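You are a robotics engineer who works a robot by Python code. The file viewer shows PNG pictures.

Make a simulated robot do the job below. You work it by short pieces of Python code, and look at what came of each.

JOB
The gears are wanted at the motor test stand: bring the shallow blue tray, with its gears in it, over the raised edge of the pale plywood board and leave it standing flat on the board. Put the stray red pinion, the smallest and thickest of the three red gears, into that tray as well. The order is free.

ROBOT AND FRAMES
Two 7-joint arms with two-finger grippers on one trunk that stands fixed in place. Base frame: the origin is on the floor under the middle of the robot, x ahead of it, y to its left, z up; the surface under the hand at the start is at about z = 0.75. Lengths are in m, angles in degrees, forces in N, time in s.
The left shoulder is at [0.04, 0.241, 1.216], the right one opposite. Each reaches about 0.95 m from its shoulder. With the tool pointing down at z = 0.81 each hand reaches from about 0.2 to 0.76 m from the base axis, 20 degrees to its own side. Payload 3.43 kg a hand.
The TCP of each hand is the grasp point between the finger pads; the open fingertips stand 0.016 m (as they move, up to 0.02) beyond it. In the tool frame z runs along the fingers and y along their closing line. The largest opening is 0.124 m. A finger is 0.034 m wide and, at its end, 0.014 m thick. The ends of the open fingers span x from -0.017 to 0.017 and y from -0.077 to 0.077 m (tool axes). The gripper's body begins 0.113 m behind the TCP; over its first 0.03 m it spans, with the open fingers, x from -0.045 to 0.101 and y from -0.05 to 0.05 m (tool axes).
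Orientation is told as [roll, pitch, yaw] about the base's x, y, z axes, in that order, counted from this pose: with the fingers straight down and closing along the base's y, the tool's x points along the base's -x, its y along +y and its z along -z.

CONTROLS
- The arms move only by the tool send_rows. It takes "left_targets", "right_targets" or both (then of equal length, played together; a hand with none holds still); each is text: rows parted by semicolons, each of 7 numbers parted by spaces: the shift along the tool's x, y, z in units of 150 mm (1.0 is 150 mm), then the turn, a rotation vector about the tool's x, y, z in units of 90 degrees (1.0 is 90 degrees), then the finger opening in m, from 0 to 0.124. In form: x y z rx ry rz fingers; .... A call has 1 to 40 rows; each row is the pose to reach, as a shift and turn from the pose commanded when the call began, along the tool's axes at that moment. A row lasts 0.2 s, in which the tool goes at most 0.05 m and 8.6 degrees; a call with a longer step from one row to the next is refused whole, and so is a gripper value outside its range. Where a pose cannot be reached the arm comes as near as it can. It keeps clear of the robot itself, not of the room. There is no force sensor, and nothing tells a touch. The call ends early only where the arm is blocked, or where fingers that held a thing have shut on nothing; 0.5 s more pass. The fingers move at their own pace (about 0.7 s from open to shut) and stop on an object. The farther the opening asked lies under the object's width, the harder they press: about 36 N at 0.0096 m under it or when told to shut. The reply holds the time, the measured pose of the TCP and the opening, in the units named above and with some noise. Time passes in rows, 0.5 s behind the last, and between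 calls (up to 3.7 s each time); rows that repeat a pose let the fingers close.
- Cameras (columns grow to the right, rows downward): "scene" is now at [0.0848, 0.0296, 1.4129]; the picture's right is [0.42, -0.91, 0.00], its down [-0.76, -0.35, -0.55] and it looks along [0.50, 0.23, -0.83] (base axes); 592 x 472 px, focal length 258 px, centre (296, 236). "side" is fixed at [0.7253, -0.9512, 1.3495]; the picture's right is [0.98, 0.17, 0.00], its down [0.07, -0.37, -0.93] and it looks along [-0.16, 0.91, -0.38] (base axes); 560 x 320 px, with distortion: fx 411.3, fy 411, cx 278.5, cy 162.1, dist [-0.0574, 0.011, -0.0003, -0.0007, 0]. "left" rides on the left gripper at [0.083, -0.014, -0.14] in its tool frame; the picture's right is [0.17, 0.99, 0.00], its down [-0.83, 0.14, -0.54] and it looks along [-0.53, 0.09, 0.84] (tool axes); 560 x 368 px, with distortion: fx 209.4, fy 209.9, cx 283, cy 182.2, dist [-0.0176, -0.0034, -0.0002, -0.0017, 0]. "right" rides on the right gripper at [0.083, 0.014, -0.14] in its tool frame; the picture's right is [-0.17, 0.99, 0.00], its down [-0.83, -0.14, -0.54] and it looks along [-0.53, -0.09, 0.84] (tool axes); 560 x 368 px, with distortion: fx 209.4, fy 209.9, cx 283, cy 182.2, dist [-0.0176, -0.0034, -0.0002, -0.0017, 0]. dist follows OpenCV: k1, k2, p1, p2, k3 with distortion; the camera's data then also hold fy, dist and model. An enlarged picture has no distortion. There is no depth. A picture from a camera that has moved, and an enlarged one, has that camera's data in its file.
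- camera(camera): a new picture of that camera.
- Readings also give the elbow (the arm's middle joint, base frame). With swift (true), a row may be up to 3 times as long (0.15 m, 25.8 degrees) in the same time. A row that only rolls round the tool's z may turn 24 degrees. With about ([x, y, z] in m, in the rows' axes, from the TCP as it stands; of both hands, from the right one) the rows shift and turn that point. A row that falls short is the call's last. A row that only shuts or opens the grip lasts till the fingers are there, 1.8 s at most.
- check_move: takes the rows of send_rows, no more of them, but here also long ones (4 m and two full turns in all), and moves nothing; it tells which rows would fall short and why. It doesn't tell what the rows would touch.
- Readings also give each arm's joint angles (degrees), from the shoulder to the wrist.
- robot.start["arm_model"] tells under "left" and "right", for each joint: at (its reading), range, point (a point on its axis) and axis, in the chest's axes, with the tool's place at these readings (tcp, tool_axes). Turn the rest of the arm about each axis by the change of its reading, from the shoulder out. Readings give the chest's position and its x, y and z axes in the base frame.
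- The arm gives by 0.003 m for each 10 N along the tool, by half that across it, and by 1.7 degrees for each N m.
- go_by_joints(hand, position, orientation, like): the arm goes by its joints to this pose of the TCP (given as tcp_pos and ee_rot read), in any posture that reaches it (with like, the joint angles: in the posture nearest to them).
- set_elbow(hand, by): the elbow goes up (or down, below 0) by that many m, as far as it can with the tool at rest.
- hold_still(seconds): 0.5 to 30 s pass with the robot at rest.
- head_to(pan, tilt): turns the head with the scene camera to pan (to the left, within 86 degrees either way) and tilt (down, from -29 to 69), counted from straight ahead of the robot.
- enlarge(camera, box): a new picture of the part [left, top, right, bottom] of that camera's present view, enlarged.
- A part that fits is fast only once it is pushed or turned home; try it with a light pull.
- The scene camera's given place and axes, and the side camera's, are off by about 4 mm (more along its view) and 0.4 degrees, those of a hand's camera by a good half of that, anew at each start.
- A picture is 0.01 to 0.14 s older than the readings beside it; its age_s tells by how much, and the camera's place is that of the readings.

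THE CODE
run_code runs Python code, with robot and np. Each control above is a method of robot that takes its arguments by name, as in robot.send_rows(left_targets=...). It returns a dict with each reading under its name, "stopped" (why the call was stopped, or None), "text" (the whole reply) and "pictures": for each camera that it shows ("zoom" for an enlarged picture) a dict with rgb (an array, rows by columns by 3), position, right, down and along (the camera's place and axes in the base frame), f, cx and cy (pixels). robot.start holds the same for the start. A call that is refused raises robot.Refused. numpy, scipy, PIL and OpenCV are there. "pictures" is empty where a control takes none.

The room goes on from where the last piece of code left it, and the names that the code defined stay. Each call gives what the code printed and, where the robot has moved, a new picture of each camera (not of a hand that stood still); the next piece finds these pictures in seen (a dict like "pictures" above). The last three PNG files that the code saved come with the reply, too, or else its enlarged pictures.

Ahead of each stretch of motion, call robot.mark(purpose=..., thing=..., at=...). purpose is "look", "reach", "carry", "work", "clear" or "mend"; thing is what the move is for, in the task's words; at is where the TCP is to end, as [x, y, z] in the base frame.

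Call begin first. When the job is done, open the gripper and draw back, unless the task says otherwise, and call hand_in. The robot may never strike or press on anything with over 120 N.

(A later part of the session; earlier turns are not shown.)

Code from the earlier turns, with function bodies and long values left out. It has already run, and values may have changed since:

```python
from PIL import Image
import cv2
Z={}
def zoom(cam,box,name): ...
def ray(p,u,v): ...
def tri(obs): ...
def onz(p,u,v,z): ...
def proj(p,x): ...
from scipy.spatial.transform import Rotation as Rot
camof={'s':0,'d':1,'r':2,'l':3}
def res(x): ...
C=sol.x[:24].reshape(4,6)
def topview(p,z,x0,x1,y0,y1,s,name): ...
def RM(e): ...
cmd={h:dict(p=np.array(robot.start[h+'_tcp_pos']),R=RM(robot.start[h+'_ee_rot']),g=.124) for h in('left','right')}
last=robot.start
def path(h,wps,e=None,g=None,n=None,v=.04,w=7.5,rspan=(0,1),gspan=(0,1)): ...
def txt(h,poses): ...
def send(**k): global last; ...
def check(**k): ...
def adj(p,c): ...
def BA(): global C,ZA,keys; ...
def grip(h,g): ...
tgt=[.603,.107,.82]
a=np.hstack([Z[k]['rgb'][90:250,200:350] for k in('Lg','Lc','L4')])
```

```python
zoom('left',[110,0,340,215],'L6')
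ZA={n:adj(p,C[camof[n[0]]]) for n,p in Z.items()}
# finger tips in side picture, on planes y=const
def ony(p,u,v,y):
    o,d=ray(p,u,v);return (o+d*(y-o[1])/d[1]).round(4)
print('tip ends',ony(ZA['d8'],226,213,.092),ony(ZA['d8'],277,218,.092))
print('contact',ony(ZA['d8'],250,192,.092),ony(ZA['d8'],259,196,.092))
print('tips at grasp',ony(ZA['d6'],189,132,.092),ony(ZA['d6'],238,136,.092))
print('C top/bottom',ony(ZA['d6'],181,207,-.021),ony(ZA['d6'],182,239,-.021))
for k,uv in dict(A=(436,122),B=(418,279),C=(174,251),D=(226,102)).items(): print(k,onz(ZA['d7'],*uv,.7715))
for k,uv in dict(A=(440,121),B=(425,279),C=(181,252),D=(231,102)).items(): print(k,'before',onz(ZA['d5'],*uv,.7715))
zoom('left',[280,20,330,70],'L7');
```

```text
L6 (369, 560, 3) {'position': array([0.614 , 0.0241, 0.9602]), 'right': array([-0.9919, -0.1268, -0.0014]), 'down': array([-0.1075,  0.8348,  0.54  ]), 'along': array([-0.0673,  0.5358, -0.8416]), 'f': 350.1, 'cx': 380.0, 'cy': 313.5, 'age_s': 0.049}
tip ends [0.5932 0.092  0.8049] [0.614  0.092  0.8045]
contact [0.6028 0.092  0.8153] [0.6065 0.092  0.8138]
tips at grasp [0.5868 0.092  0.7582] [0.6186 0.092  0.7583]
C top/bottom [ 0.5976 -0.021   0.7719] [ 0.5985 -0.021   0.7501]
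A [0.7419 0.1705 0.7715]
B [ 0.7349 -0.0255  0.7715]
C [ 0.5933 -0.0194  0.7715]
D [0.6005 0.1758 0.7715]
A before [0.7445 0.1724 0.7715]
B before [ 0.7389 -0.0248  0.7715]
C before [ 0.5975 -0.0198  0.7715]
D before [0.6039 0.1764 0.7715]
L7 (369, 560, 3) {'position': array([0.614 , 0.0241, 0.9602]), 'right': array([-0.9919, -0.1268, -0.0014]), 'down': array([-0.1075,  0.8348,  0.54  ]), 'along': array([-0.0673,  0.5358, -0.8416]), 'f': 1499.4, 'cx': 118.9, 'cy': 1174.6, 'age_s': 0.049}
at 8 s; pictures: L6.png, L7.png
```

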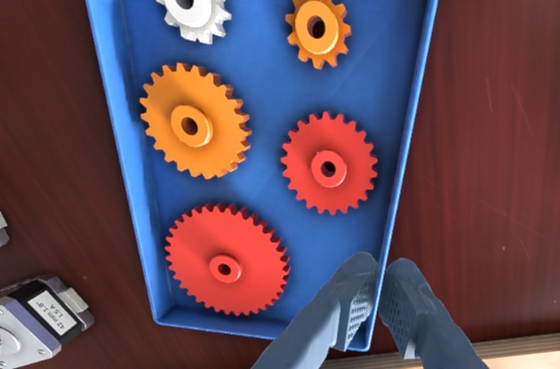

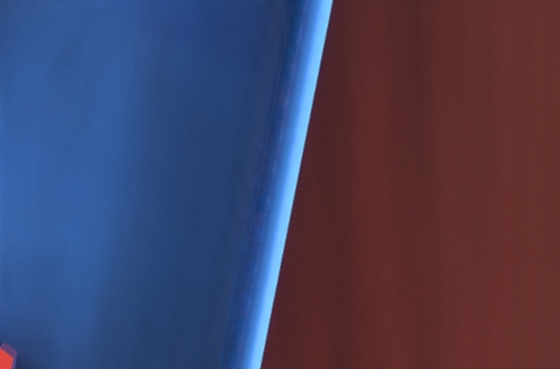

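```python
Image.fromarray(cv2.resize(Z['d8']['rgb'][80:230,180:330],None,fx=6,fy=6,interpolation=cv2.INTER_CUBIC)).point(lambda v:int(255*(v/255)**.6)).save('a.png')
Image.fromarray(cv2.resize(Z['L5']['rgb'][30:360,110:450],None,fx=3,fy=3,interpolation=cv2.INTER_CUBIC)).point(lambda v:int(255*(v/255)**.7)).save('b.png')
zoom('right',[150,120,410,230],'R5');
```

```text
R5 (369, 560, 3) {'position': array([ 0.4352, -0.1526,  1.1212]), 'right': array([-0.0176,  0.9998,  0.0012]), 'down': array([0.8421, 0.0143, 0.539 ]), 'along': array([ 0.5389,  0.0105, -0.8423]), 'f': 447.0, 'cx': 285.4, 'cy': 200.0, 'age_s': 0.032}
at 8 s; pictures: a.png, b.png, R5.png
```

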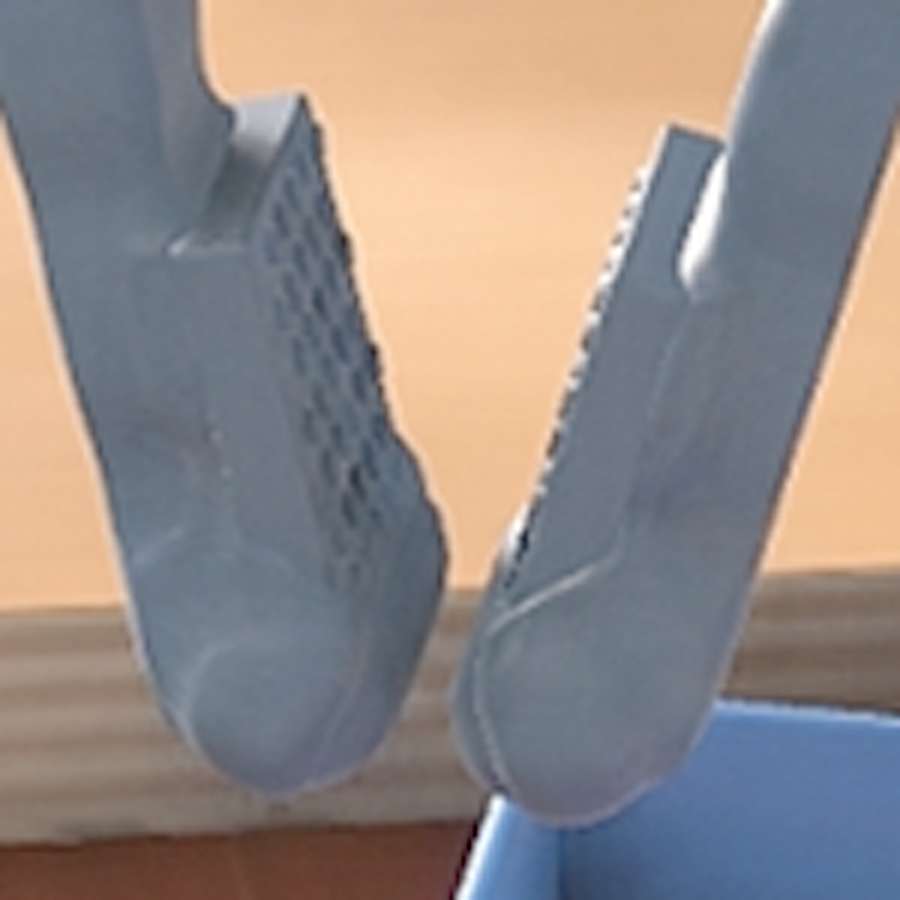

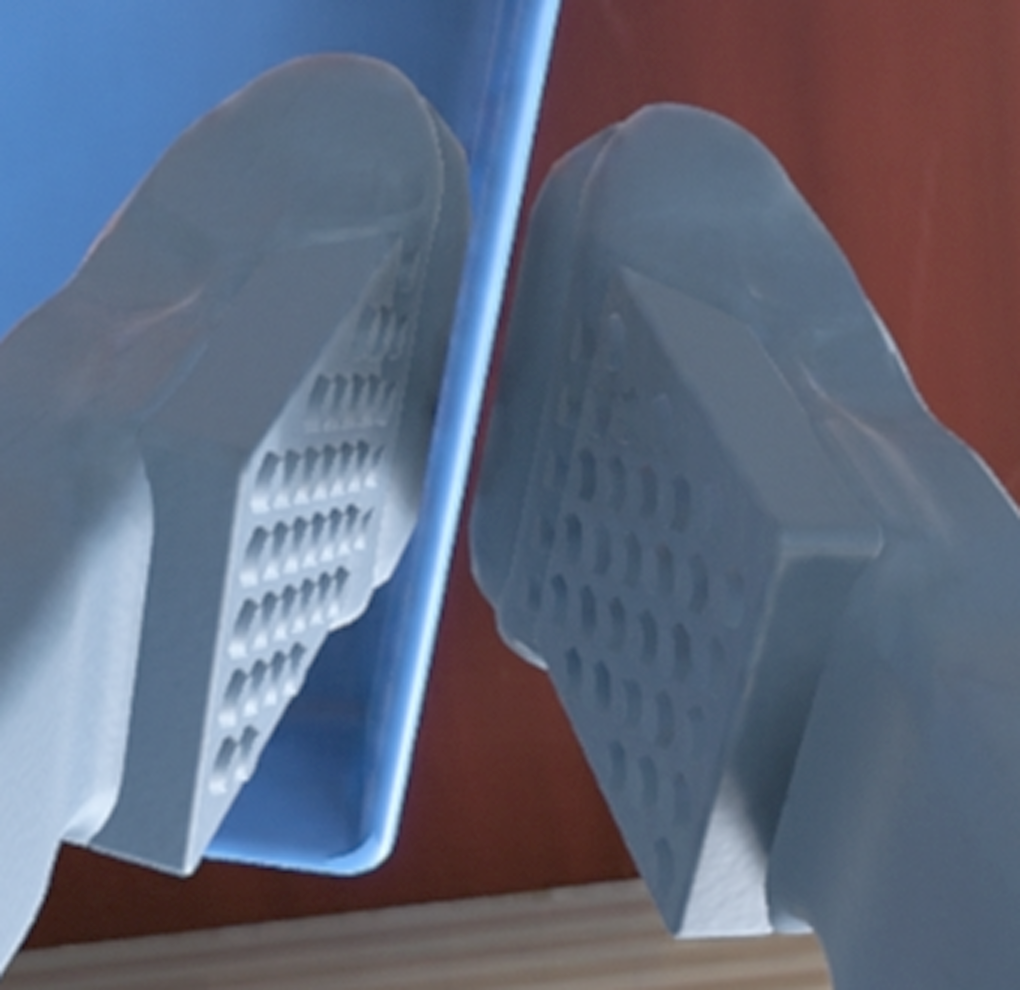

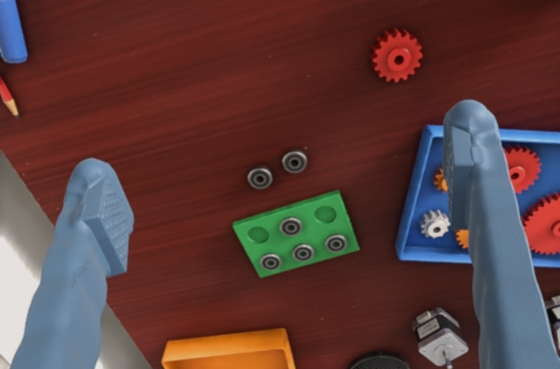

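```python
a,b=[onz(ZA['L6'],*uv,.7715) for uv in [(433,0),(365,349)]]
print(a,b)
yw=np.degrees(np.arctan2(b[1]-a[1],b[0]-a[0]));xw=np.interp(.106,[a[1],b[1]],[a[0],b[0]]);print(yw,xw)
def RT(yaw,al):
    R=RM([0,0,yaw])@Rot.from_euler('x',al,degrees=True).as_matrix();return R
print(RT(yw,22)[:,2])
assert RT(yw,22)[0,2]>0
tgt=[xw-.0024,.106,.772]
pl=path('left',[[xw-.0024,.106,.81],tgt],e=RT(yw,22),g=.013,n=9,rspan=(0,.5),gspan=(0,.02))
check(left=pl)
robot.mark(purpose='mend',thing='shallow blue tray',at=tgt)
send(left=pl)
zoom('left',[220,110,340,220],'L8')
zoom('side',[262,185,355,238],'d9');
```

```text
[ 0.5957 -0.0075  0.7715] [0.6043 0.1761 0.7715]
87.31817099564019 0.6010164488017429
[ 0.37419631 -0.01752771 -0.92718385]
every row is in reach
time: 10.0
left_tcp_pos: [0.5988, 0.1066, 0.7723]
left_ee_rot: [-21.9, -0.1, 87.4]
left_opening: 0.0127
left_joint angles: [68.3, 28.9, -94.5, 91.8, -153.8, 79.8, -42.5]
left_elbow: [0.3501, 0.3905, 1.0889]
right_tcp_pos: [0.52, -0.1506, 0.9823]
right_ee_rot: [-0.1, 0.0, 10.6]
right_opening: 0.124
right_joint angles: [88.1, 37.2, -85.7, 102.2, 126.9, -114.3, 92.2]
right_elbow: [0.3501, -0.4384, 1.2077]
left joints allow a turn about the tool's z of: [170.0, -220.0]
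chest position: [-0.0004, 0.0006, 1.2162]
chest axes: [[1.0, 0.0, 0.0001], [0.0, 1.0, 0.0], [-0.0001, 0.0, 1.0]]
head pan, tilt: [24.6, 56.5]
L8 (369, 560, 3) {'position': array([0.5549, 0.0257, 0.907 ]), 'right': array([-0.9219, -0.1233, -0.3672]), 'down': array([-0.2919,  0.8442,  0.4496]), 'along': array([ 0.2547,  0.5217, -0.8142]), 'f': 701.3, 'cx': 289.6, 'cy': 242.2, 'age_s': 0.036}
d9 (318, 560, 3) {'position': array([ 0.7253, -0.9512,  1.3495]), 'right': array([0.9848, 0.1739, 0.    ]), 'down': array([ 0.0657, -0.3723, -0.9258]), 'along': array([-0.161 ,  0.9117, -0.378 ]), 'f': 2452.1, 'cx': 99.9, 'cy': -136.8, 'age_s': 0.027}
at 10 s; pictures: scene, left, side, L8.png, d9.png
```

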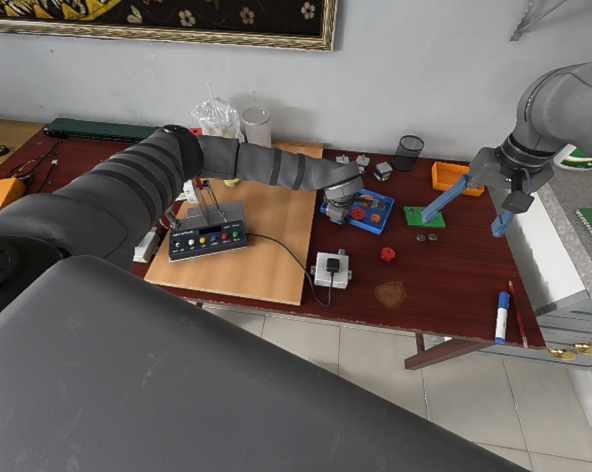

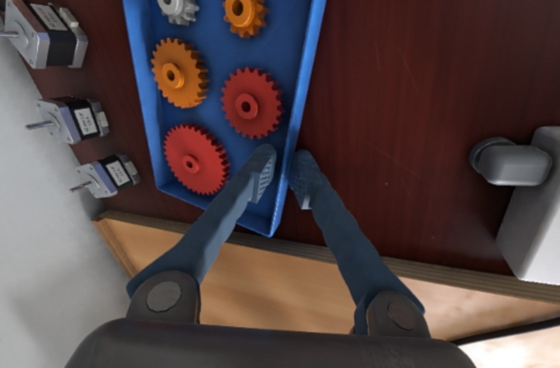

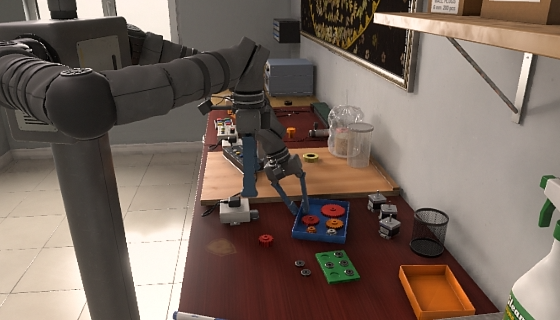

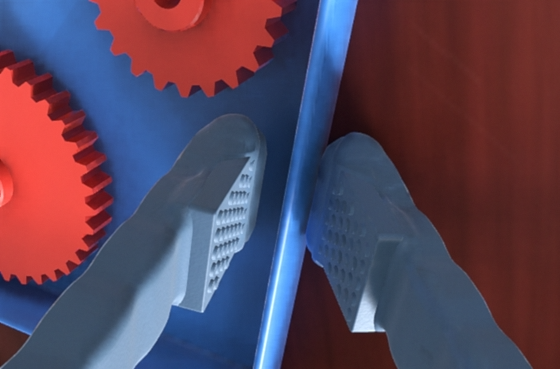

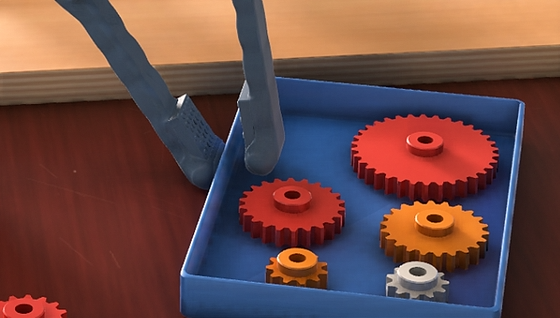

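```python
ZA={n:adj(p,C[camof[n[0]]]) for n,p in Z.items()}
print(ony(ZA['d9'],203,191,.091),ony(ZA['d9'],260,176,.091))
tgt=np.array([xw-.0024,.106,.7703]);c=cmd['left']
robot.mark(purpose='mend',thing='shallow blue tray',at=list(tgt))
send(left=[(c['p'],c['R'],0),((c['p']+tgt)/2,c['R'],0),(tgt,c['R'],0)])
zoom('left',[220,110,340,220],'L9')
zoom('side',[262,185,355,238],'d10');
```

```text
[0.5892 0.091  0.75  ] [0.617 0.091 0.761]
time: 11.3
left_tcp_pos: [0.5993, 0.1049, 0.7709]
left_ee_rot: [-21.7, -0.2, 87.4]
left_opening: 0.0033
left_joint angles: [68.3, 28.8, -94.4, 91.5, -153.6, 79.7, -42.7]
left_elbow: [0.351, 0.3907, 1.0892]
right_tcp_pos: [0.52, -0.1506, 0.9822]
right_ee_rot: [-0.1, 0.0, 10.6]
right_opening: 0.124
right_joint angles: [88.1, 37.2, -85.7, 102.2, 126.9, -114.3, 92.2]
right_elbow: [0.3501, -0.4384, 1.2077]
left joints allow a turn about the tool's z of: [170.0, -220.0]
chest position: [-0.0004, 0.0006, 1.2162]
chest axes: [[1.0, 0.0, 0.0001], [0.0, 1.0, 0.0], [-0.0001, 0.0, 1.0]]
head pan, tilt: [24.6, 56.5]
L9 (369, 560, 3) {'position': array([0.5567, 0.0253, 0.9047]), 'right': array([-0.9225, -0.1243, -0.3654]), 'down': array([-0.292 ,  0.8439,  0.45  ]), 'along': array([ 0.2524,  0.5219, -0.8147]), 'f': 701.3, 'cx': 289.6, 'cy': 242.2, 'age_s': 0.038}
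d10 (318, 560, 3) {'position': array([ 0.7253, -0.9512,  1.3495]), 'right': array([0.9848, 0.1739, 0.    ]), 'down': array([ 0.0657, -0.3723, -0.9258]), 'along': array([-0.161 ,  0.9117, -0.378 ]), 'f': 2452.1, 'cx': 99.9, 'cy': -136.8, 'age_s': 0.029}
at 11 s; pictures: scene, left, side, L9.png, d10.png
```

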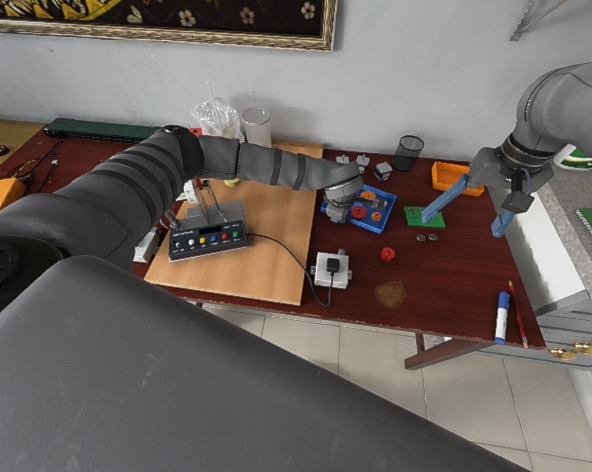

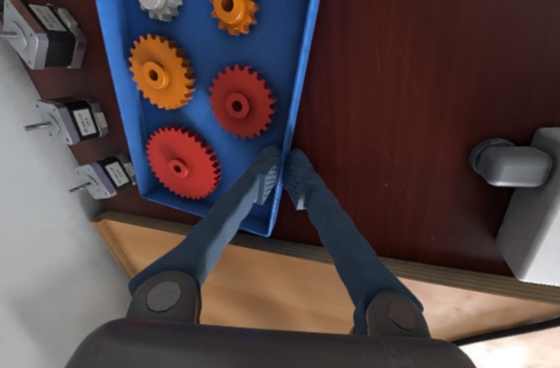

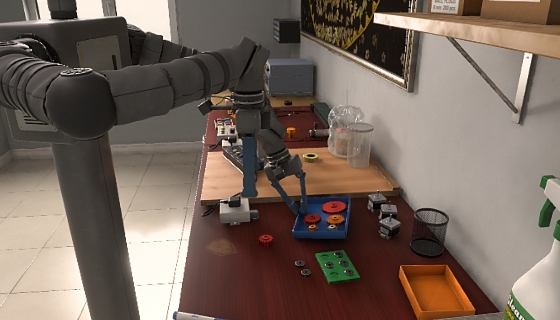

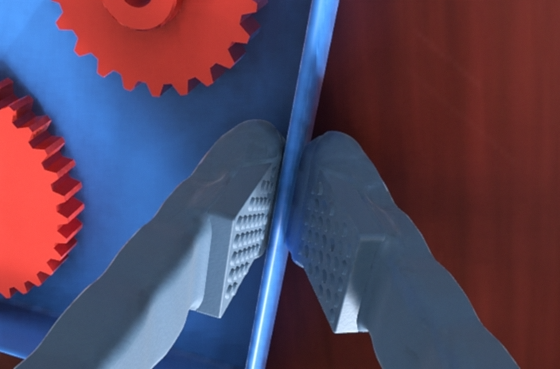

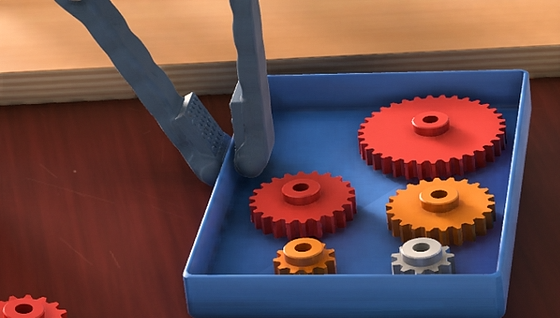

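```python
tgt=[xw-.0015,.106,.815]
robot.mark(purpose='carry',thing='shallow blue tray with its gears',at=tgt)
send(left=path('left',[tgt],e=RT(yw,16.5),n=7))
zoom('left',[90,0,340,250],'L10')
zoom('side',[265,175,365,245],'d11')
zoom('scene',[310,150,410,230],'s5');
```

```text
time: 13.3
left_tcp_pos: [0.5998, 0.104, 0.815]
left_ee_rot: [-16.4, -0.1, 87.3]
left_opening: 0.0033
left_joint angles: [73.7, 28.6, -93.4, 91.3, -144.9, 85.6, -49.1]
left_elbow: [0.3612, 0.388, 1.1191]
right_tcp_pos: [0.5201, -0.1506, 0.9822]
right_ee_rot: [-0.1, 0.0, 10.6]
right_opening: 0.124
right_joint angles: [88.1, 37.2, -85.7, 102.2, 127.0, -114.3, 92.2]
right_elbow: [0.3501, -0.4384, 1.2077]
left joints allow a turn about the tool's z of: [150.0, -230.0]
chest position: [-0.0002, 0.0006, 1.2162]
chest axes: [[1.0, 0.0, -0.0001], [0.0, 1.0, 0.0], [0.0001, 0.0, 1.0]]
head pan, tilt: [24.6, 56.5]
L10 (369, 560, 3) {'position': array([0.5685, 0.0239, 0.9524]), 'right': array([-0.9523, -0.1217, -0.2798]), 'down': array([-0.2485,  0.8416,  0.4795]), 'along': array([ 0.1771,  0.5261, -0.8318]), 'f': 300.2, 'cx': 381.2, 'cy': 270.3, 'age_s': 0.042}
d11 (318, 560, 3) {'position': array([ 0.7253, -0.9512,  1.3495]), 'right': array([0.9848, 0.1739, 0.    ]), 'down': array([ 0.0657, -0.3723, -0.9258]), 'along': array([-0.161 ,  0.9117, -0.378 ]), 'f': 1857.5, 'cx': 114.1, 'cy': -58.6, 'age_s': 0.032}
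s5 (472, 592, 3) {'position': array([0.0849, 0.0296, 1.4129]), 'right': array([ 0.4159, -0.9094,  0.    ]), 'down': array([-0.7583, -0.3468, -0.552 ]), 'along': array([ 0.502 ,  0.2296, -0.8339]), 'f': 1524.1, 'cx': -81.6, 'cy': 507.4, 'age_s': 0.05}
at 13 s; pictures: scene, left, side, L10.png, d11.png, s5.png
```

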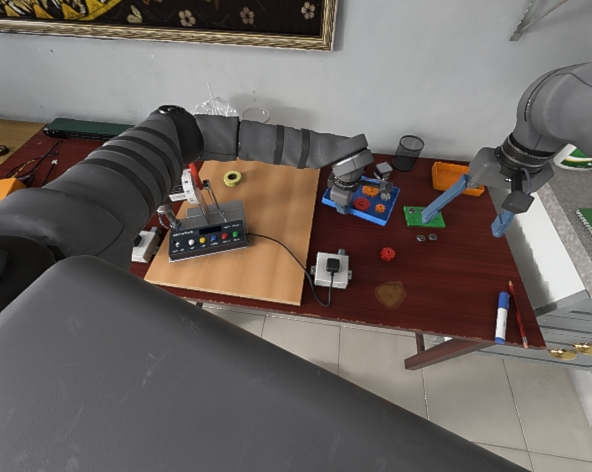

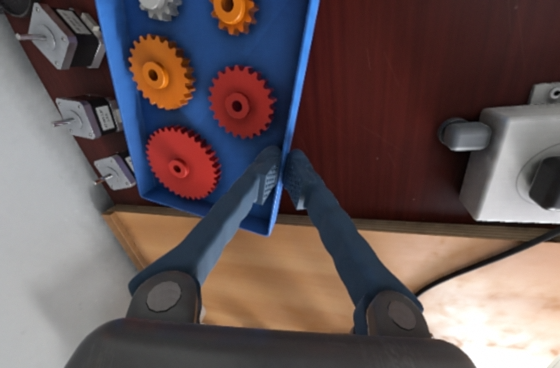

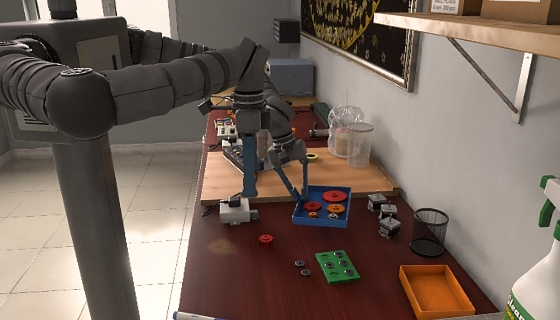

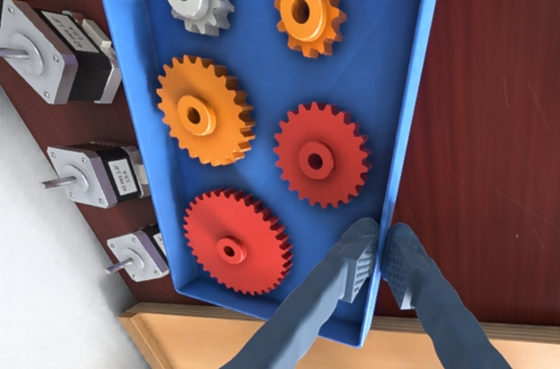

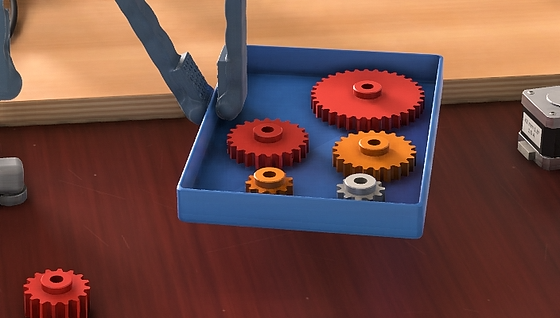

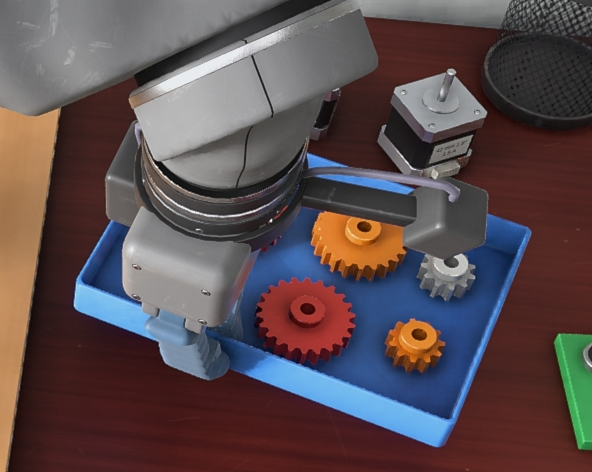

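```python
def upd():
    global ZA
    ZA={n:adj(p,C[camof[n[0]]]) for n,p in Z.items()}
def triA(obs):
    upd();A=np.zeros((3,3));b=np.zeros(3);R=[]
    for n,(u,v) in obs.items():
        o,d=ray(ZA[n],u,v);M=np.eye(3)-np.outer(d,d);A+=M;b+=M@o;R.append((o,M))
    x=np.linalg.solve(A,b)
    return x.round(4),[float(round(np.linalg.norm(M@(x-o))*1000,1)) for o,M in R]
H={}
for k,o in dict(A=dict(L10=(177,290),d11=(442,56)),D=dict(L10=(361,347),d11=(232,44)),B=dict(d11=(426,205),s5=(530,229)),C=dict(d11=(178,188),s5=(448,422))).items():
    H[k],e=triA(o);print(k,H[k],e)
zoom('scene',[140,140,260,240],'s6')
print('pointer',triA(dict(s2=(184,116),l2=(290,320),d4=(272,45))))
upd()
print('board top',triA(dict(s2=(432,434),d2=(27,198))), ony(ZA['d2'],27,198,.109),ony(ZA['d2'],28,211,.109))
for uv in [(136,312),(560,339)]: print('edge',onz(ZA['L10'],*uv,.768))
for uv in [(0,110),(520,80)]: print('edge',onz(ZA['d11'],*uv,.768))
for uv in [(0,127),(510,99)]: print('edge bottom',onz(ZA['d11'],*uv,.750))
S=np.array([.04,.2418,1.2162])
def swivel(W,E):
    n=(W-S)/np.linalg.norm(W-S);h=np.cross([0,0,1],n);h/=np.linalg.norm(h);v=np.cross(n,h);return np.arctan2((E-S)@v,(E-S)@h)
def elbow(W,sw):
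    d=np.linalg.norm(W-S);n=(W-S)/d;h=np.cross([0,0,1],n);h/=np.linalg.norm(h);v=np.cross(n,h)
    a=(d*d+.3676**2-.334**2)/(2*d);r=np.sqrt(.3676**2-a*a);return S+a*n+r*(np.cos(sw)*h+np.sin(sw)*v)
W=cmd['left']['p']-.245*cmd['left']['R'][:,2];sw=swivel(W,np.array(last['left_elbow']));print('swivel',np.degrees(sw))
for ctr,yaw in [((.645,.338),106),((.645,.335),100)]:
    u=np.array([np.cos(np.radians(yaw-90)),np.sin(np.radians(yaw-90))]);v=np.array([-u[1],u[0]])
    p=np.r_[np.array(ctr)-.072*u+.03*v,.789];W=p-.245*RT(yaw,15)[:,2]
    for s in (sw,sw-.2,sw-.4):
        E=elbow(W,s);t=np.linspace(0,1,50)[:,None];print(p.round(3),E.round(3),W.round(3),np.linalg.norm(E+(W-E)*t-[.432,.468,.987],axis=1).min())
```

```text
A [0.7427 0.1692 0.8206] [0.3, 0.3]
D [0.6033 0.1747 0.8154] [0.7, 0.7]
B [ 0.7359 -0.0298  0.8217] [0.9, 0.9]
C [ 0.5961 -0.0219  0.8157] [0.6, 0.6]
s6 (472, 592, 3) {'position': array([0.0849, 0.0296, 1.4129]), 'right': array([ 0.4159, -0.9094,  0.    ]), 'down': array([-0.7583, -0.3468, -0.552 ]), 'along': array([ 0.502 ,  0.2296, -0.8339]), 'f': 1219.3, 'cx': 749.1, 'cy': 453.1, 'age_s': 0.05}
pointer (array([0.4319, 0.4669, 0.9869]), [0.4, 0.4, 0.2])
board top (array([0.2926, 0.1093, 0.7681]), [0.2, 0.2]) [0.2925 0.109  0.7681] [0.2924 0.109  0.7504]
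edge [0.8847 0.282  0.768 ]
edge [0.4743 0.1593 0.768 ]
edge [0.4498 0.1448 0.768 ]
edge [0.799  0.2511 0.768 ]
edge bottom [0.4472 0.154  0.75  ]
edge bottom [0.7936 0.2563 0.75  ]
swivel -1.9436354611556703
[0.568 0.347 0.789] [0.247 0.524 1.105] [0.507 0.33  1.026] 0.09720101925843924
[0.568 0.347 0.789] [0.231 0.515 1.061] [0.507 0.33  1.026] 0.09055232842693324
[0.568 0.347 0.789] [0.217 0.496 1.019] [0.507 0.33  1.026] 0.09021742033078661
[0.569 0.352 0.789] [0.242 0.528 1.105] [0.506 0.341 1.026] 0.0921748959184334
[0.569 0.352 0.789] [0.226 0.519 1.061] [0.506 0.341 1.026] 0.08548316476324232
[0.569 0.352 0.789] [0.213 0.5   1.019] [0.506 0.341 1.026] 0.08454287416785634
at 13 s; pictures: s6.png
```

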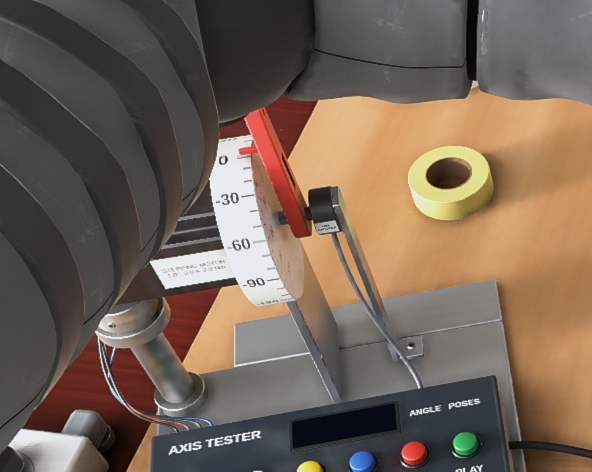

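```python
yaw=106;u=np.array([np.cos(np.radians(yaw-90)),np.sin(np.radians(yaw-90))]);v=np.array([-u[1],u[0]])
pxy=np.array([.65,.338])-.0715*u+.0285*v
tgt=[*pxy,.801]
pl=path('left',[[.592,.22,.825],[*pxy,.83],tgt],e=RT(yaw,14.4),n=14,rspan=(0,.9))
check(left=pl)
robot.mark(purpose='carry',thing='shallow blue tray with its gears',at=tgt)
send(left=pl)
zoom('side',[250,115,390,195],'d12')
zoom('scene',[170,110,330,240],'s7');Z['L11']=last['pictures']['left'] if 'left' in last['pictures'] else robot.camera(camera='left')['pictures']['left']
```

```text
every row is in reach
time: 16.7
left_tcp_pos: [0.572, 0.3448, 0.8006]
left_ee_rot: [-14.5, 0.1, 105.7]
left_opening: 0.0033
left_joint angles: [70.1, 55.3, -90.9, 96.4, -139.5, 79.3, -49.2]
left_elbow: [0.259, 0.5254, 1.134]
right_tcp_pos: [0.5201, -0.1506, 0.9822]
right_ee_rot: [-0.1, 0.0, 10.6]
right_opening: 0.124
right_joint angles: [88.1, 37.2, -85.7, 102.2, 126.9, -114.3, 92.2]
right_elbow: [0.3501, -0.4384, 1.2077]
left joints allow a turn about the tool's z of: [140.0, -240.0]
chest position: [-0.0002, 0.0006, 1.2162]
chest axes: [[1.0, 0.0, -0.0001], [0.0, 1.0, 0.0], [0.0001, 0.0, 1.0]]
head pan, tilt: [24.6, 56.5]
d12 (318, 560, 3) {'position': array([ 0.7253, -0.9512,  1.3495]), 'right': array([0.9848, 0.1739, 0.    ]), 'down': array([ 0.0657, -0.3723, -0.9258]), 'along': array([-0.161 ,  0.9117, -0.378 ]), 'f': 1626.9, 'cx': 114.4, 'cy': 187.2, 'age_s': 0.038}
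s7 (472, 592, 3) {'position': array([0.0848, 0.0296, 1.4129]), 'right': array([ 0.4159, -0.9094,  0.    ]), 'down': array([-0.7583, -0.3468, -0.552 ]), 'along': array([ 0.502 ,  0.2296, -0.8339]), 'f': 937.9, 'cx': 463.0, 'cy': 457.5, 'age_s': 0.022}
at 17 s; pictures: scene, left, side, d12.png, s7.png
```

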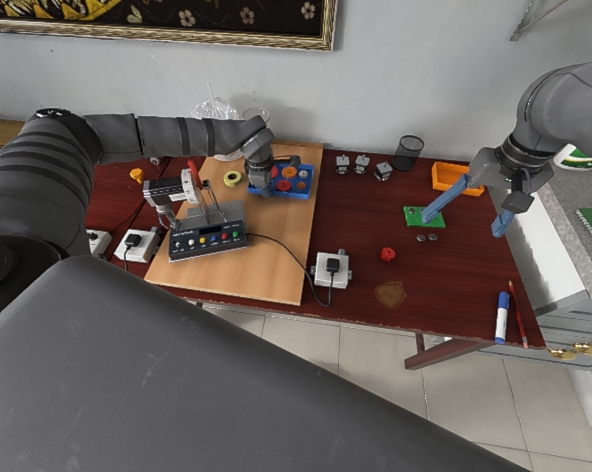

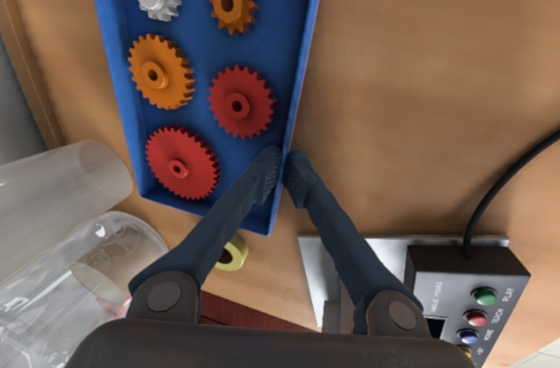

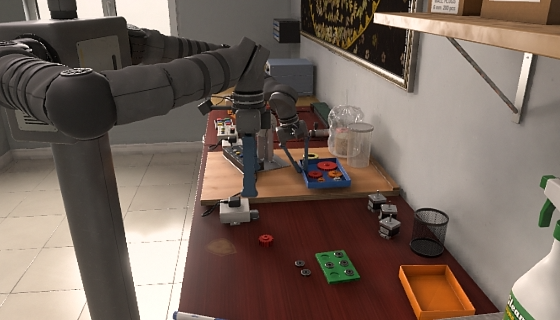

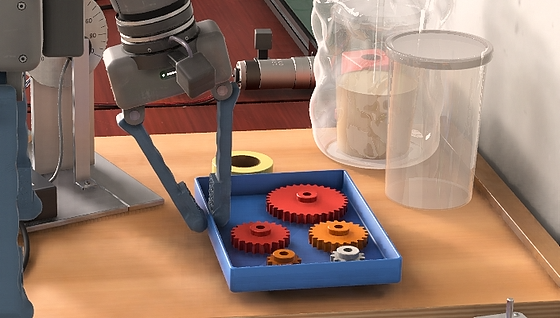

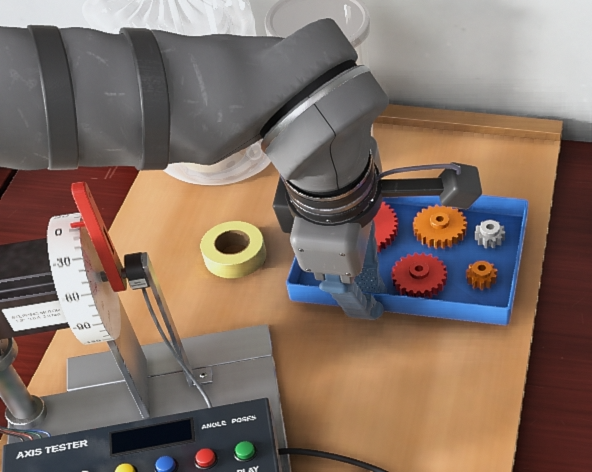

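```python
tgt=[pxy[0]-.0005,pxy[1]+.002,.7892]
robot.mark(purpose='carry',thing='shallow blue tray with its gears',at=tgt)
send(left=path('left',[tgt],n=4))
robot.mark(purpose='clear',thing='shallow blue tray',at=tgt)
grip('left',.014)
zoom('side',[280,145,373,198],'d13')
zoom('left',[90,0,340,250],'L12');
```

```text
time: 17.8
left_tcp_pos: [0.5729, 0.348, 0.7905]
left_ee_rot: [-14.6, 0.0, 105.8]
left_opening: 0.0033
left_joint angles: [69.1, 54.9, -91.0, 95.4, -139.8, 78.2, -48.9]
left_elbow: [0.2602, 0.5228, 1.131]
right_tcp_pos: [0.52, -0.1507, 0.9822]
right_ee_rot: [-0.1, 0.0, 10.6]
right_opening: 0.124
right_joint angles: [88.1, 37.2, -85.7, 102.2, 126.9, -114.3, 92.2]
right_elbow: [0.3501, -0.4384, 1.2077]
left joints allow a turn about the tool's z of: [140.0, -240.0]
chest position: [-0.0003, 0.0005, 1.2162]
chest axes: [[1.0, 0.0, 0.0], [0.0, 1.0, 0.0001], [0.0, -0.0001, 1.0]]
head pan, tilt: [24.6, 56.5]
time: 18.6
left_tcp_pos: [0.5728, 0.3463, 0.7902]
left_ee_rot: [-14.6, 0.0, 105.8]
left_opening: 0.0141
left_joint angles: [69.0, 54.9, -91.0, 95.4, -139.9, 78.1, -48.8]
left_elbow: [0.259, 0.5242, 1.132]
right_tcp_pos: [0.52, -0.1506, 0.9823]
right_ee_rot: [-0.1, 0.0, 10.6]
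right_opening: 0.124
right_joint angles: [88.1, 37.2, -85.7, 102.2, 126.9, -114.3, 92.2]
right_elbow: [0.3501, -0.4384, 1.2077]
left joints allow a turn about the tool's z of: [140.0, -240.0]
chest position: [-0.0004, 0.0006, 1.2162]
chest axes: [[1.0, 0.0001, 0.0001], [-0.0001, 1.0, 0.0], [-0.0001, 0.0, 1.0]]
head pan, tilt: [24.6, 56.5]
d13 (318, 560, 3) {'position': array([ 0.7253, -0.9512,  1.3495]), 'right': array([0.9848, 0.1739, 0.    ]), 'down': array([ 0.0657, -0.3723, -0.9258]), 'along': array([-0.161 ,  0.9117, -0.378 ]), 'f': 2459.9, 'cx': -8.5, 'cy': 102.6, 'age_s': 0.042}
L12 (369, 560, 3) {'position': array([0.5739, 0.2622, 0.929 ]), 'right': array([-0.8733, -0.418 , -0.2502]), 'down': array([-0.4867,  0.7254,  0.4867]), 'along': array([-0.0219,  0.5469, -0.8369]), 'f': 300.2, 'cx': 381.2, 'cy': 270.3, 'age_s': 0.051}
at 19 s; pictures: scene, left, side, d13.png, L12.png
```

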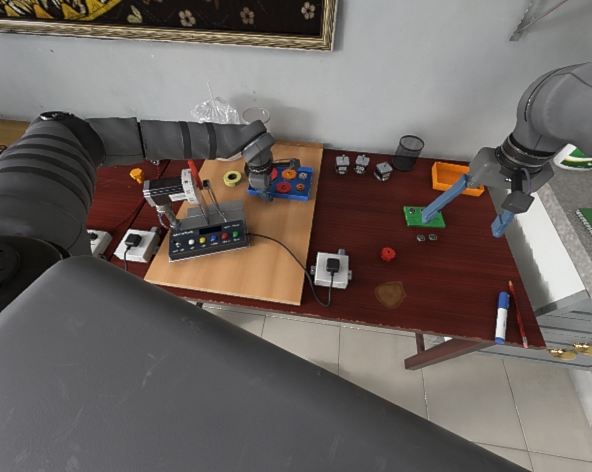

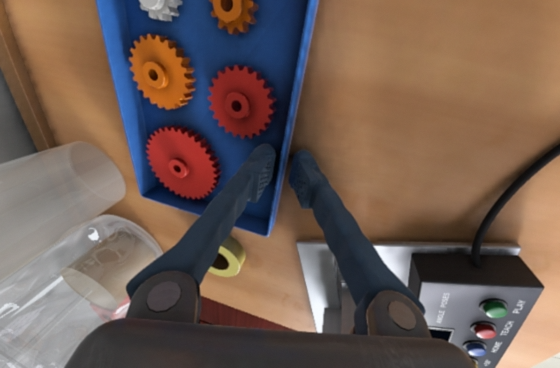

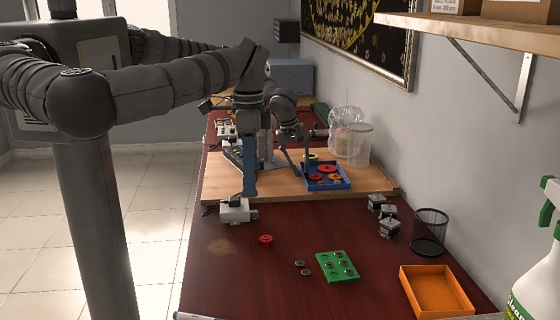

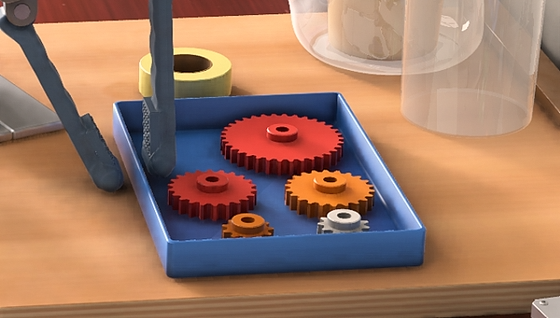

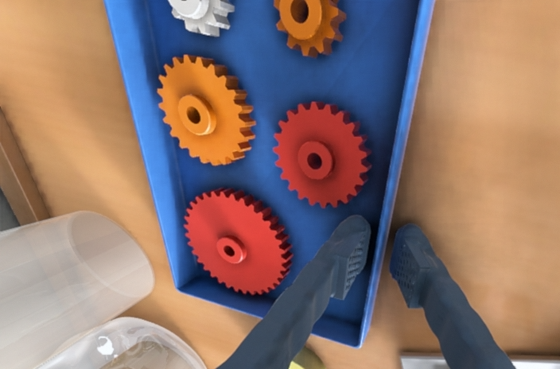

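```python
c=cmd['left']['p'];tgt=[.5313,-.060,.815]
pl=path('left',[[c[0],c[1],.86],[c[0],c[1]-.01,.9],[.5313,-.06,.92],tgt],e=[0,0,16],g=.06,n=20,rspan=(.08,.95),gspan=(.15,.6))
pr=path('right',[[.49,-.285,1.005]],n=10);pr+=[pr[-1]]*10
print(np.array([p[0] for p in pl]).round(3)[:6])
try:
    check(left=pl,right=pr)
    robot.mark(purpose='reach',thing='stray red pinion',at=tgt)
    send(left=pl,right=pr)
    zoom('left',[210,80,360,220],'L13')
    zoom('side',[220,190,313,255],'d14')
    zoom('scene',[225,140,325,220],'s8')
except robot.Refused as e: print(e)
```

```text
[[0.573 0.348 0.798]
 [0.573 0.346 0.812]
 [0.572 0.341 0.829]
 [0.571 0.328 0.846]
 [0.569 0.307 0.86 ]
 [0.566 0.281 0.87 ]]
every row is in reach
time: 23.1
left_tcp_pos: [0.53, -0.061, 0.8134]
left_ee_rot: [0.2, 0.2, 15.9]
left_opening: 0.0598
left_joint angles: [80.7, 3.4, -102.7, 73.2, -121.3, 89.2, -119.0]
left_elbow: [0.4012, 0.2315, 1.1496]
right_tcp_pos: [0.4898, -0.2834, 1.0048]
right_ee_rot: [-0.1, 0.0, 10.6]
right_opening: 0.124
right_joint angles: [89.9, 56.9, -84.3, 110.1, 131.1, -117.0, 82.0]
right_elbow: [0.2641, -0.5326, 1.2187]
left joints allow a turn about the tool's z of: [50.0, -310.0]
right joints allow a turn about the tool's z of: [100.0, -280.0]
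chest position: [-0.0003, 0.0006, 1.2162]
chest axes: [[1.0, 0.0, 0.0], [0.0, 1.0, 0.0], [0.0, 0.0, 1.0]]
head pan, tilt: [24.6, 56.5]
L13 (369, 560, 3) {'position': array([ 0.456 , -0.0966,  0.9534]), 'right': array([-0.4272,  0.9042,  0.0016]), 'down': array([0.7623, 0.3591, 0.5385]), 'along': array([ 0.4863,  0.2313, -0.8427]), 'f': 549.7, 'cx': 273.9, 'cy': 269.6, 'age_s': 0.026}
d14 (318, 560, 3) {'position': array([ 0.7253, -0.9512,  1.3495]), 'right': array([0.9848, 0.1739, 0.    ]), 'down': array([ 0.0657, -0.3723, -0.9258]), 'along': array([-0.161 ,  0.9117, -0.378 ]), 'f': 1999.1, 'cx': 338.3, 'cy': -135.7, 'age_s': 0.049}
s8 (472, 592, 3) {'position': array([0.0848, 0.0296, 1.4129]), 'right': array([ 0.4159, -0.9094,  0.    ]), 'down': array([-0.7583, -0.3468, -0.552 ]), 'along': array([ 0.502 ,  0.2296, -0.8338]), 'f': 1524.1, 'cx': 419.9, 'cy': 566.4, 'age_s': 0.033}
at 23 s; pictures: scene, right, left, side, L13.png, d14.png, s8.png
```

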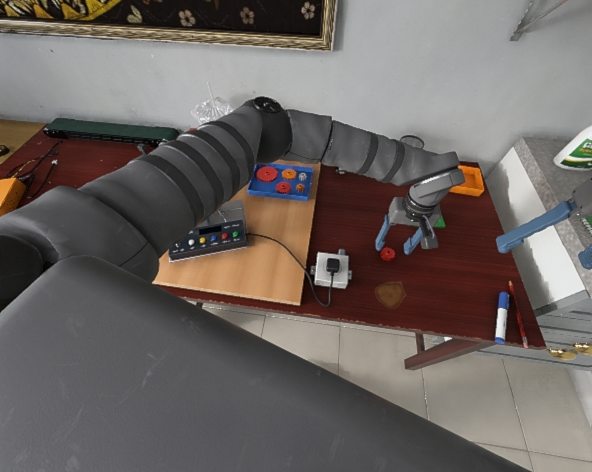

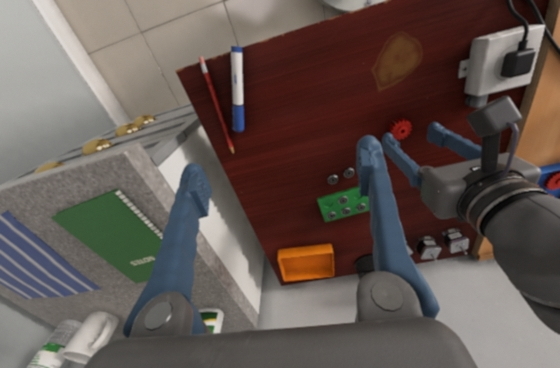

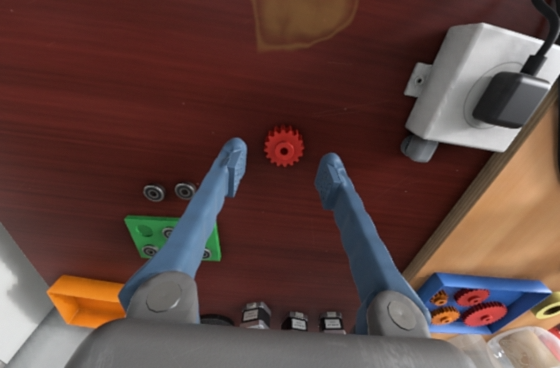

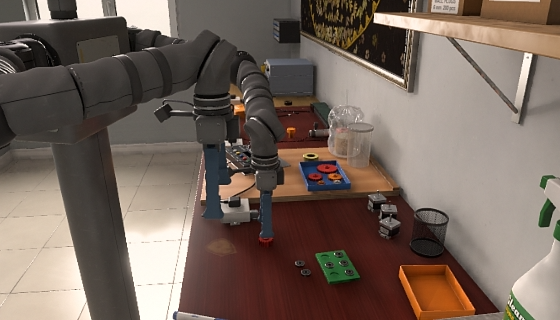

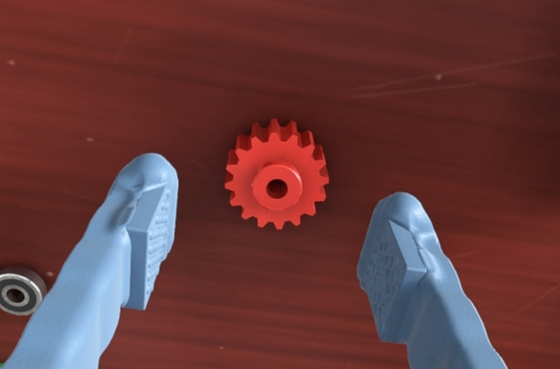

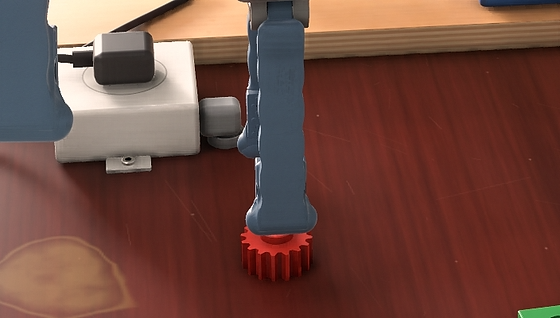

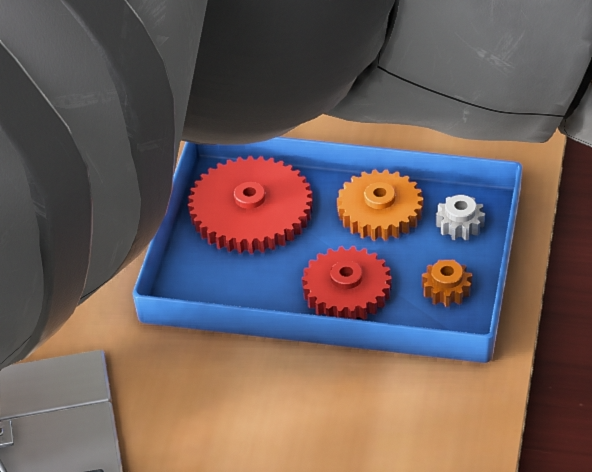

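```python
upd()
print(onz(ZA['L13'],277,188,.772),onz(ZA['L13'],277,182,.766),np.linalg.norm(onz(ZA['L13'],225,186,.766)-onz(ZA['L13'],329,179,.766)))
for k,o in dict(A=dict(L12=(177,290),d13=(339,93),s8=(187,141)),D=dict(L12=(361,347),d13=(113,103),s8=(135,294)),B=dict(d13=(424,230),s8=(520,164)),C=dict(d13=(166,242),s8=(493,337)),
  midred=dict(L12=(315,161),d13=(212,179),s8=(347,271)),bigred=dict(L12=(229,251),d13=(282,129),s8=(249,191))).items():
    H[k],e=triA(o);print(k,H[k],e,onz(ZA['L12'],*o['L12'],H[k][2]) if 'L12' in o else '')
vv=H['D']-H['C'];vv[2]=0;vv/=np.linalg.norm(vv);uu=np.array([vv[1],-vv[0],0]);print(np.degrees(np.arctan2(uu[1],uu[0])))
for k in('midred','bigred'):print(k,(H[k]-H['D'])@uu,(H[k]-H['D'])@vv)
spot=H['D']+.027*uu-.0435*vv;print(spot)
```

```text
[ 0.5298 -0.0591  0.772 ] [ 0.5301 -0.059   0.766 ] 0.03832753579347356
A [0.688  0.4549 0.7885] [3.2, 1.6, 4.6] [0.6922 0.458  0.7885]
D [0.5559 0.4131 0.7923] [0.8, 1.1, 1.7] [0.5552 0.4126 0.7923]
B [0.7426 0.2619 0.7915] [0.1, 0.1] 
C [0.6091 0.2226 0.7927] [0.9, 0.9] 
midred [0.6242 0.3177 0.7884] [0.6, 0.4, 0.8] [0.6235 0.3177 0.7884]
bigred [0.6584 0.3978 0.7884] [0.3, 0.7, 0.7] [0.6583 0.3981 0.7884]
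15.60319307793356
midred 0.04012290799785205 -0.11025516883029073
bigred 0.09460733228985946 -0.04230594139120563
[0.59360533 0.37846536 0.7923    ]
at 23 s; pictures: none, as the robot has not moved
```

```python
tgt=[.5303,-.0592,.7715]
robot.mark(purpose='reach',thing='stray red pinion',at=tgt)
send(left=path('left',[tgt],g=.052,n=5))
grip('left',.03)
zoom('left',[220,110,345,220],'L14')
zoom('side',[220,200,313,255],'d15');
```

```text
time: 24.7
left_tcp_pos: [0.5317, -0.0595, 0.7712]
left_ee_rot: [0.1, 0.1, 15.9]
left_opening: 0.0519
left_joint angles: [76.1, 2.5, -103.2, 69.6, -123.7, 86.3, -119.2]
left_elbow: [0.395, 0.2277, 1.1199]
right_tcp_pos: [0.4898, -0.2835, 1.0048]
right_ee_rot: [-0.1, 0.0, 10.6]
right_opening: 0.124
right_joint angles: [89.9, 56.9, -84.3, 110.1, 131.1, -117.0, 82.0]
right_elbow: [0.2641, -0.5326, 1.2187]
left joints allow a turn about the tool's z of: [60.0, -310.0]
chest position: [-0.0003, 0.0006, 1.2162]
chest axes: [[1.0, 0.0, 0.0], [0.0, 1.0, 0.0], [0.0, 0.0, 1.0]]
head pan, tilt: [24.6, 56.5]
time: 25.5
left_tcp_pos: [0.5316, -0.0595, 0.7712]
left_ee_rot: [0.1, 0.1, 16.0]
left_opening: 0.0363
left_joint angles: [76.1, 2.5, -103.2, 69.6, -123.7, 86.3, -119.2]
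left_elbow: [0.395, 0.2277, 1.1199]
right_tcp_pos: [0.4898, -0.2835, 1.0048]
right_ee_rot: [-0.1, 0.0, 10.6]
right_opening: 0.124
right_joint angles: [89.9, 56.9, -84.3, 110.1, 131.1, -117.0, 82.0]
right_elbow: [0.2641, -0.5326, 1.2187]
left joints allow a turn about the tool's z of: [60.0, -310.0]
chest position: [-0.0003, 0.0006, 1.2162]
chest axes: [[1.0, 0.0, 0.0], [0.0, 1.0, 0.0], [0.0, 0.0, 1.0]]
head pan, tilt: [24.6, 56.5]
L14 (369, 560, 3) {'position': array([ 0.4549, -0.0952,  0.9114]), 'right': array([-0.4284,  0.9036,  0.0031]), 'down': array([0.7626, 0.3597, 0.5378]), 'along': array([ 0.4848,  0.2326, -0.8431]), 'f': 701.3, 'cx': 281.1, 'cy': 242.2, 'age_s': 0.03}
d15 (318, 560, 3) {'position': array([ 0.7253, -0.9512,  1.3495]), 'right': array([0.9848, 0.1739, 0.    ]), 'down': array([ 0.0657, -0.3723, -0.9258]), 'along': array([-0.161 ,  0.9117, -0.378 ]), 'f': 2362.2, 'cx': 348.9, 'cy': -218.2, 'age_s': 0.02}
at 26 s; pictures: scene, left, side, L14.png, d15.png
```

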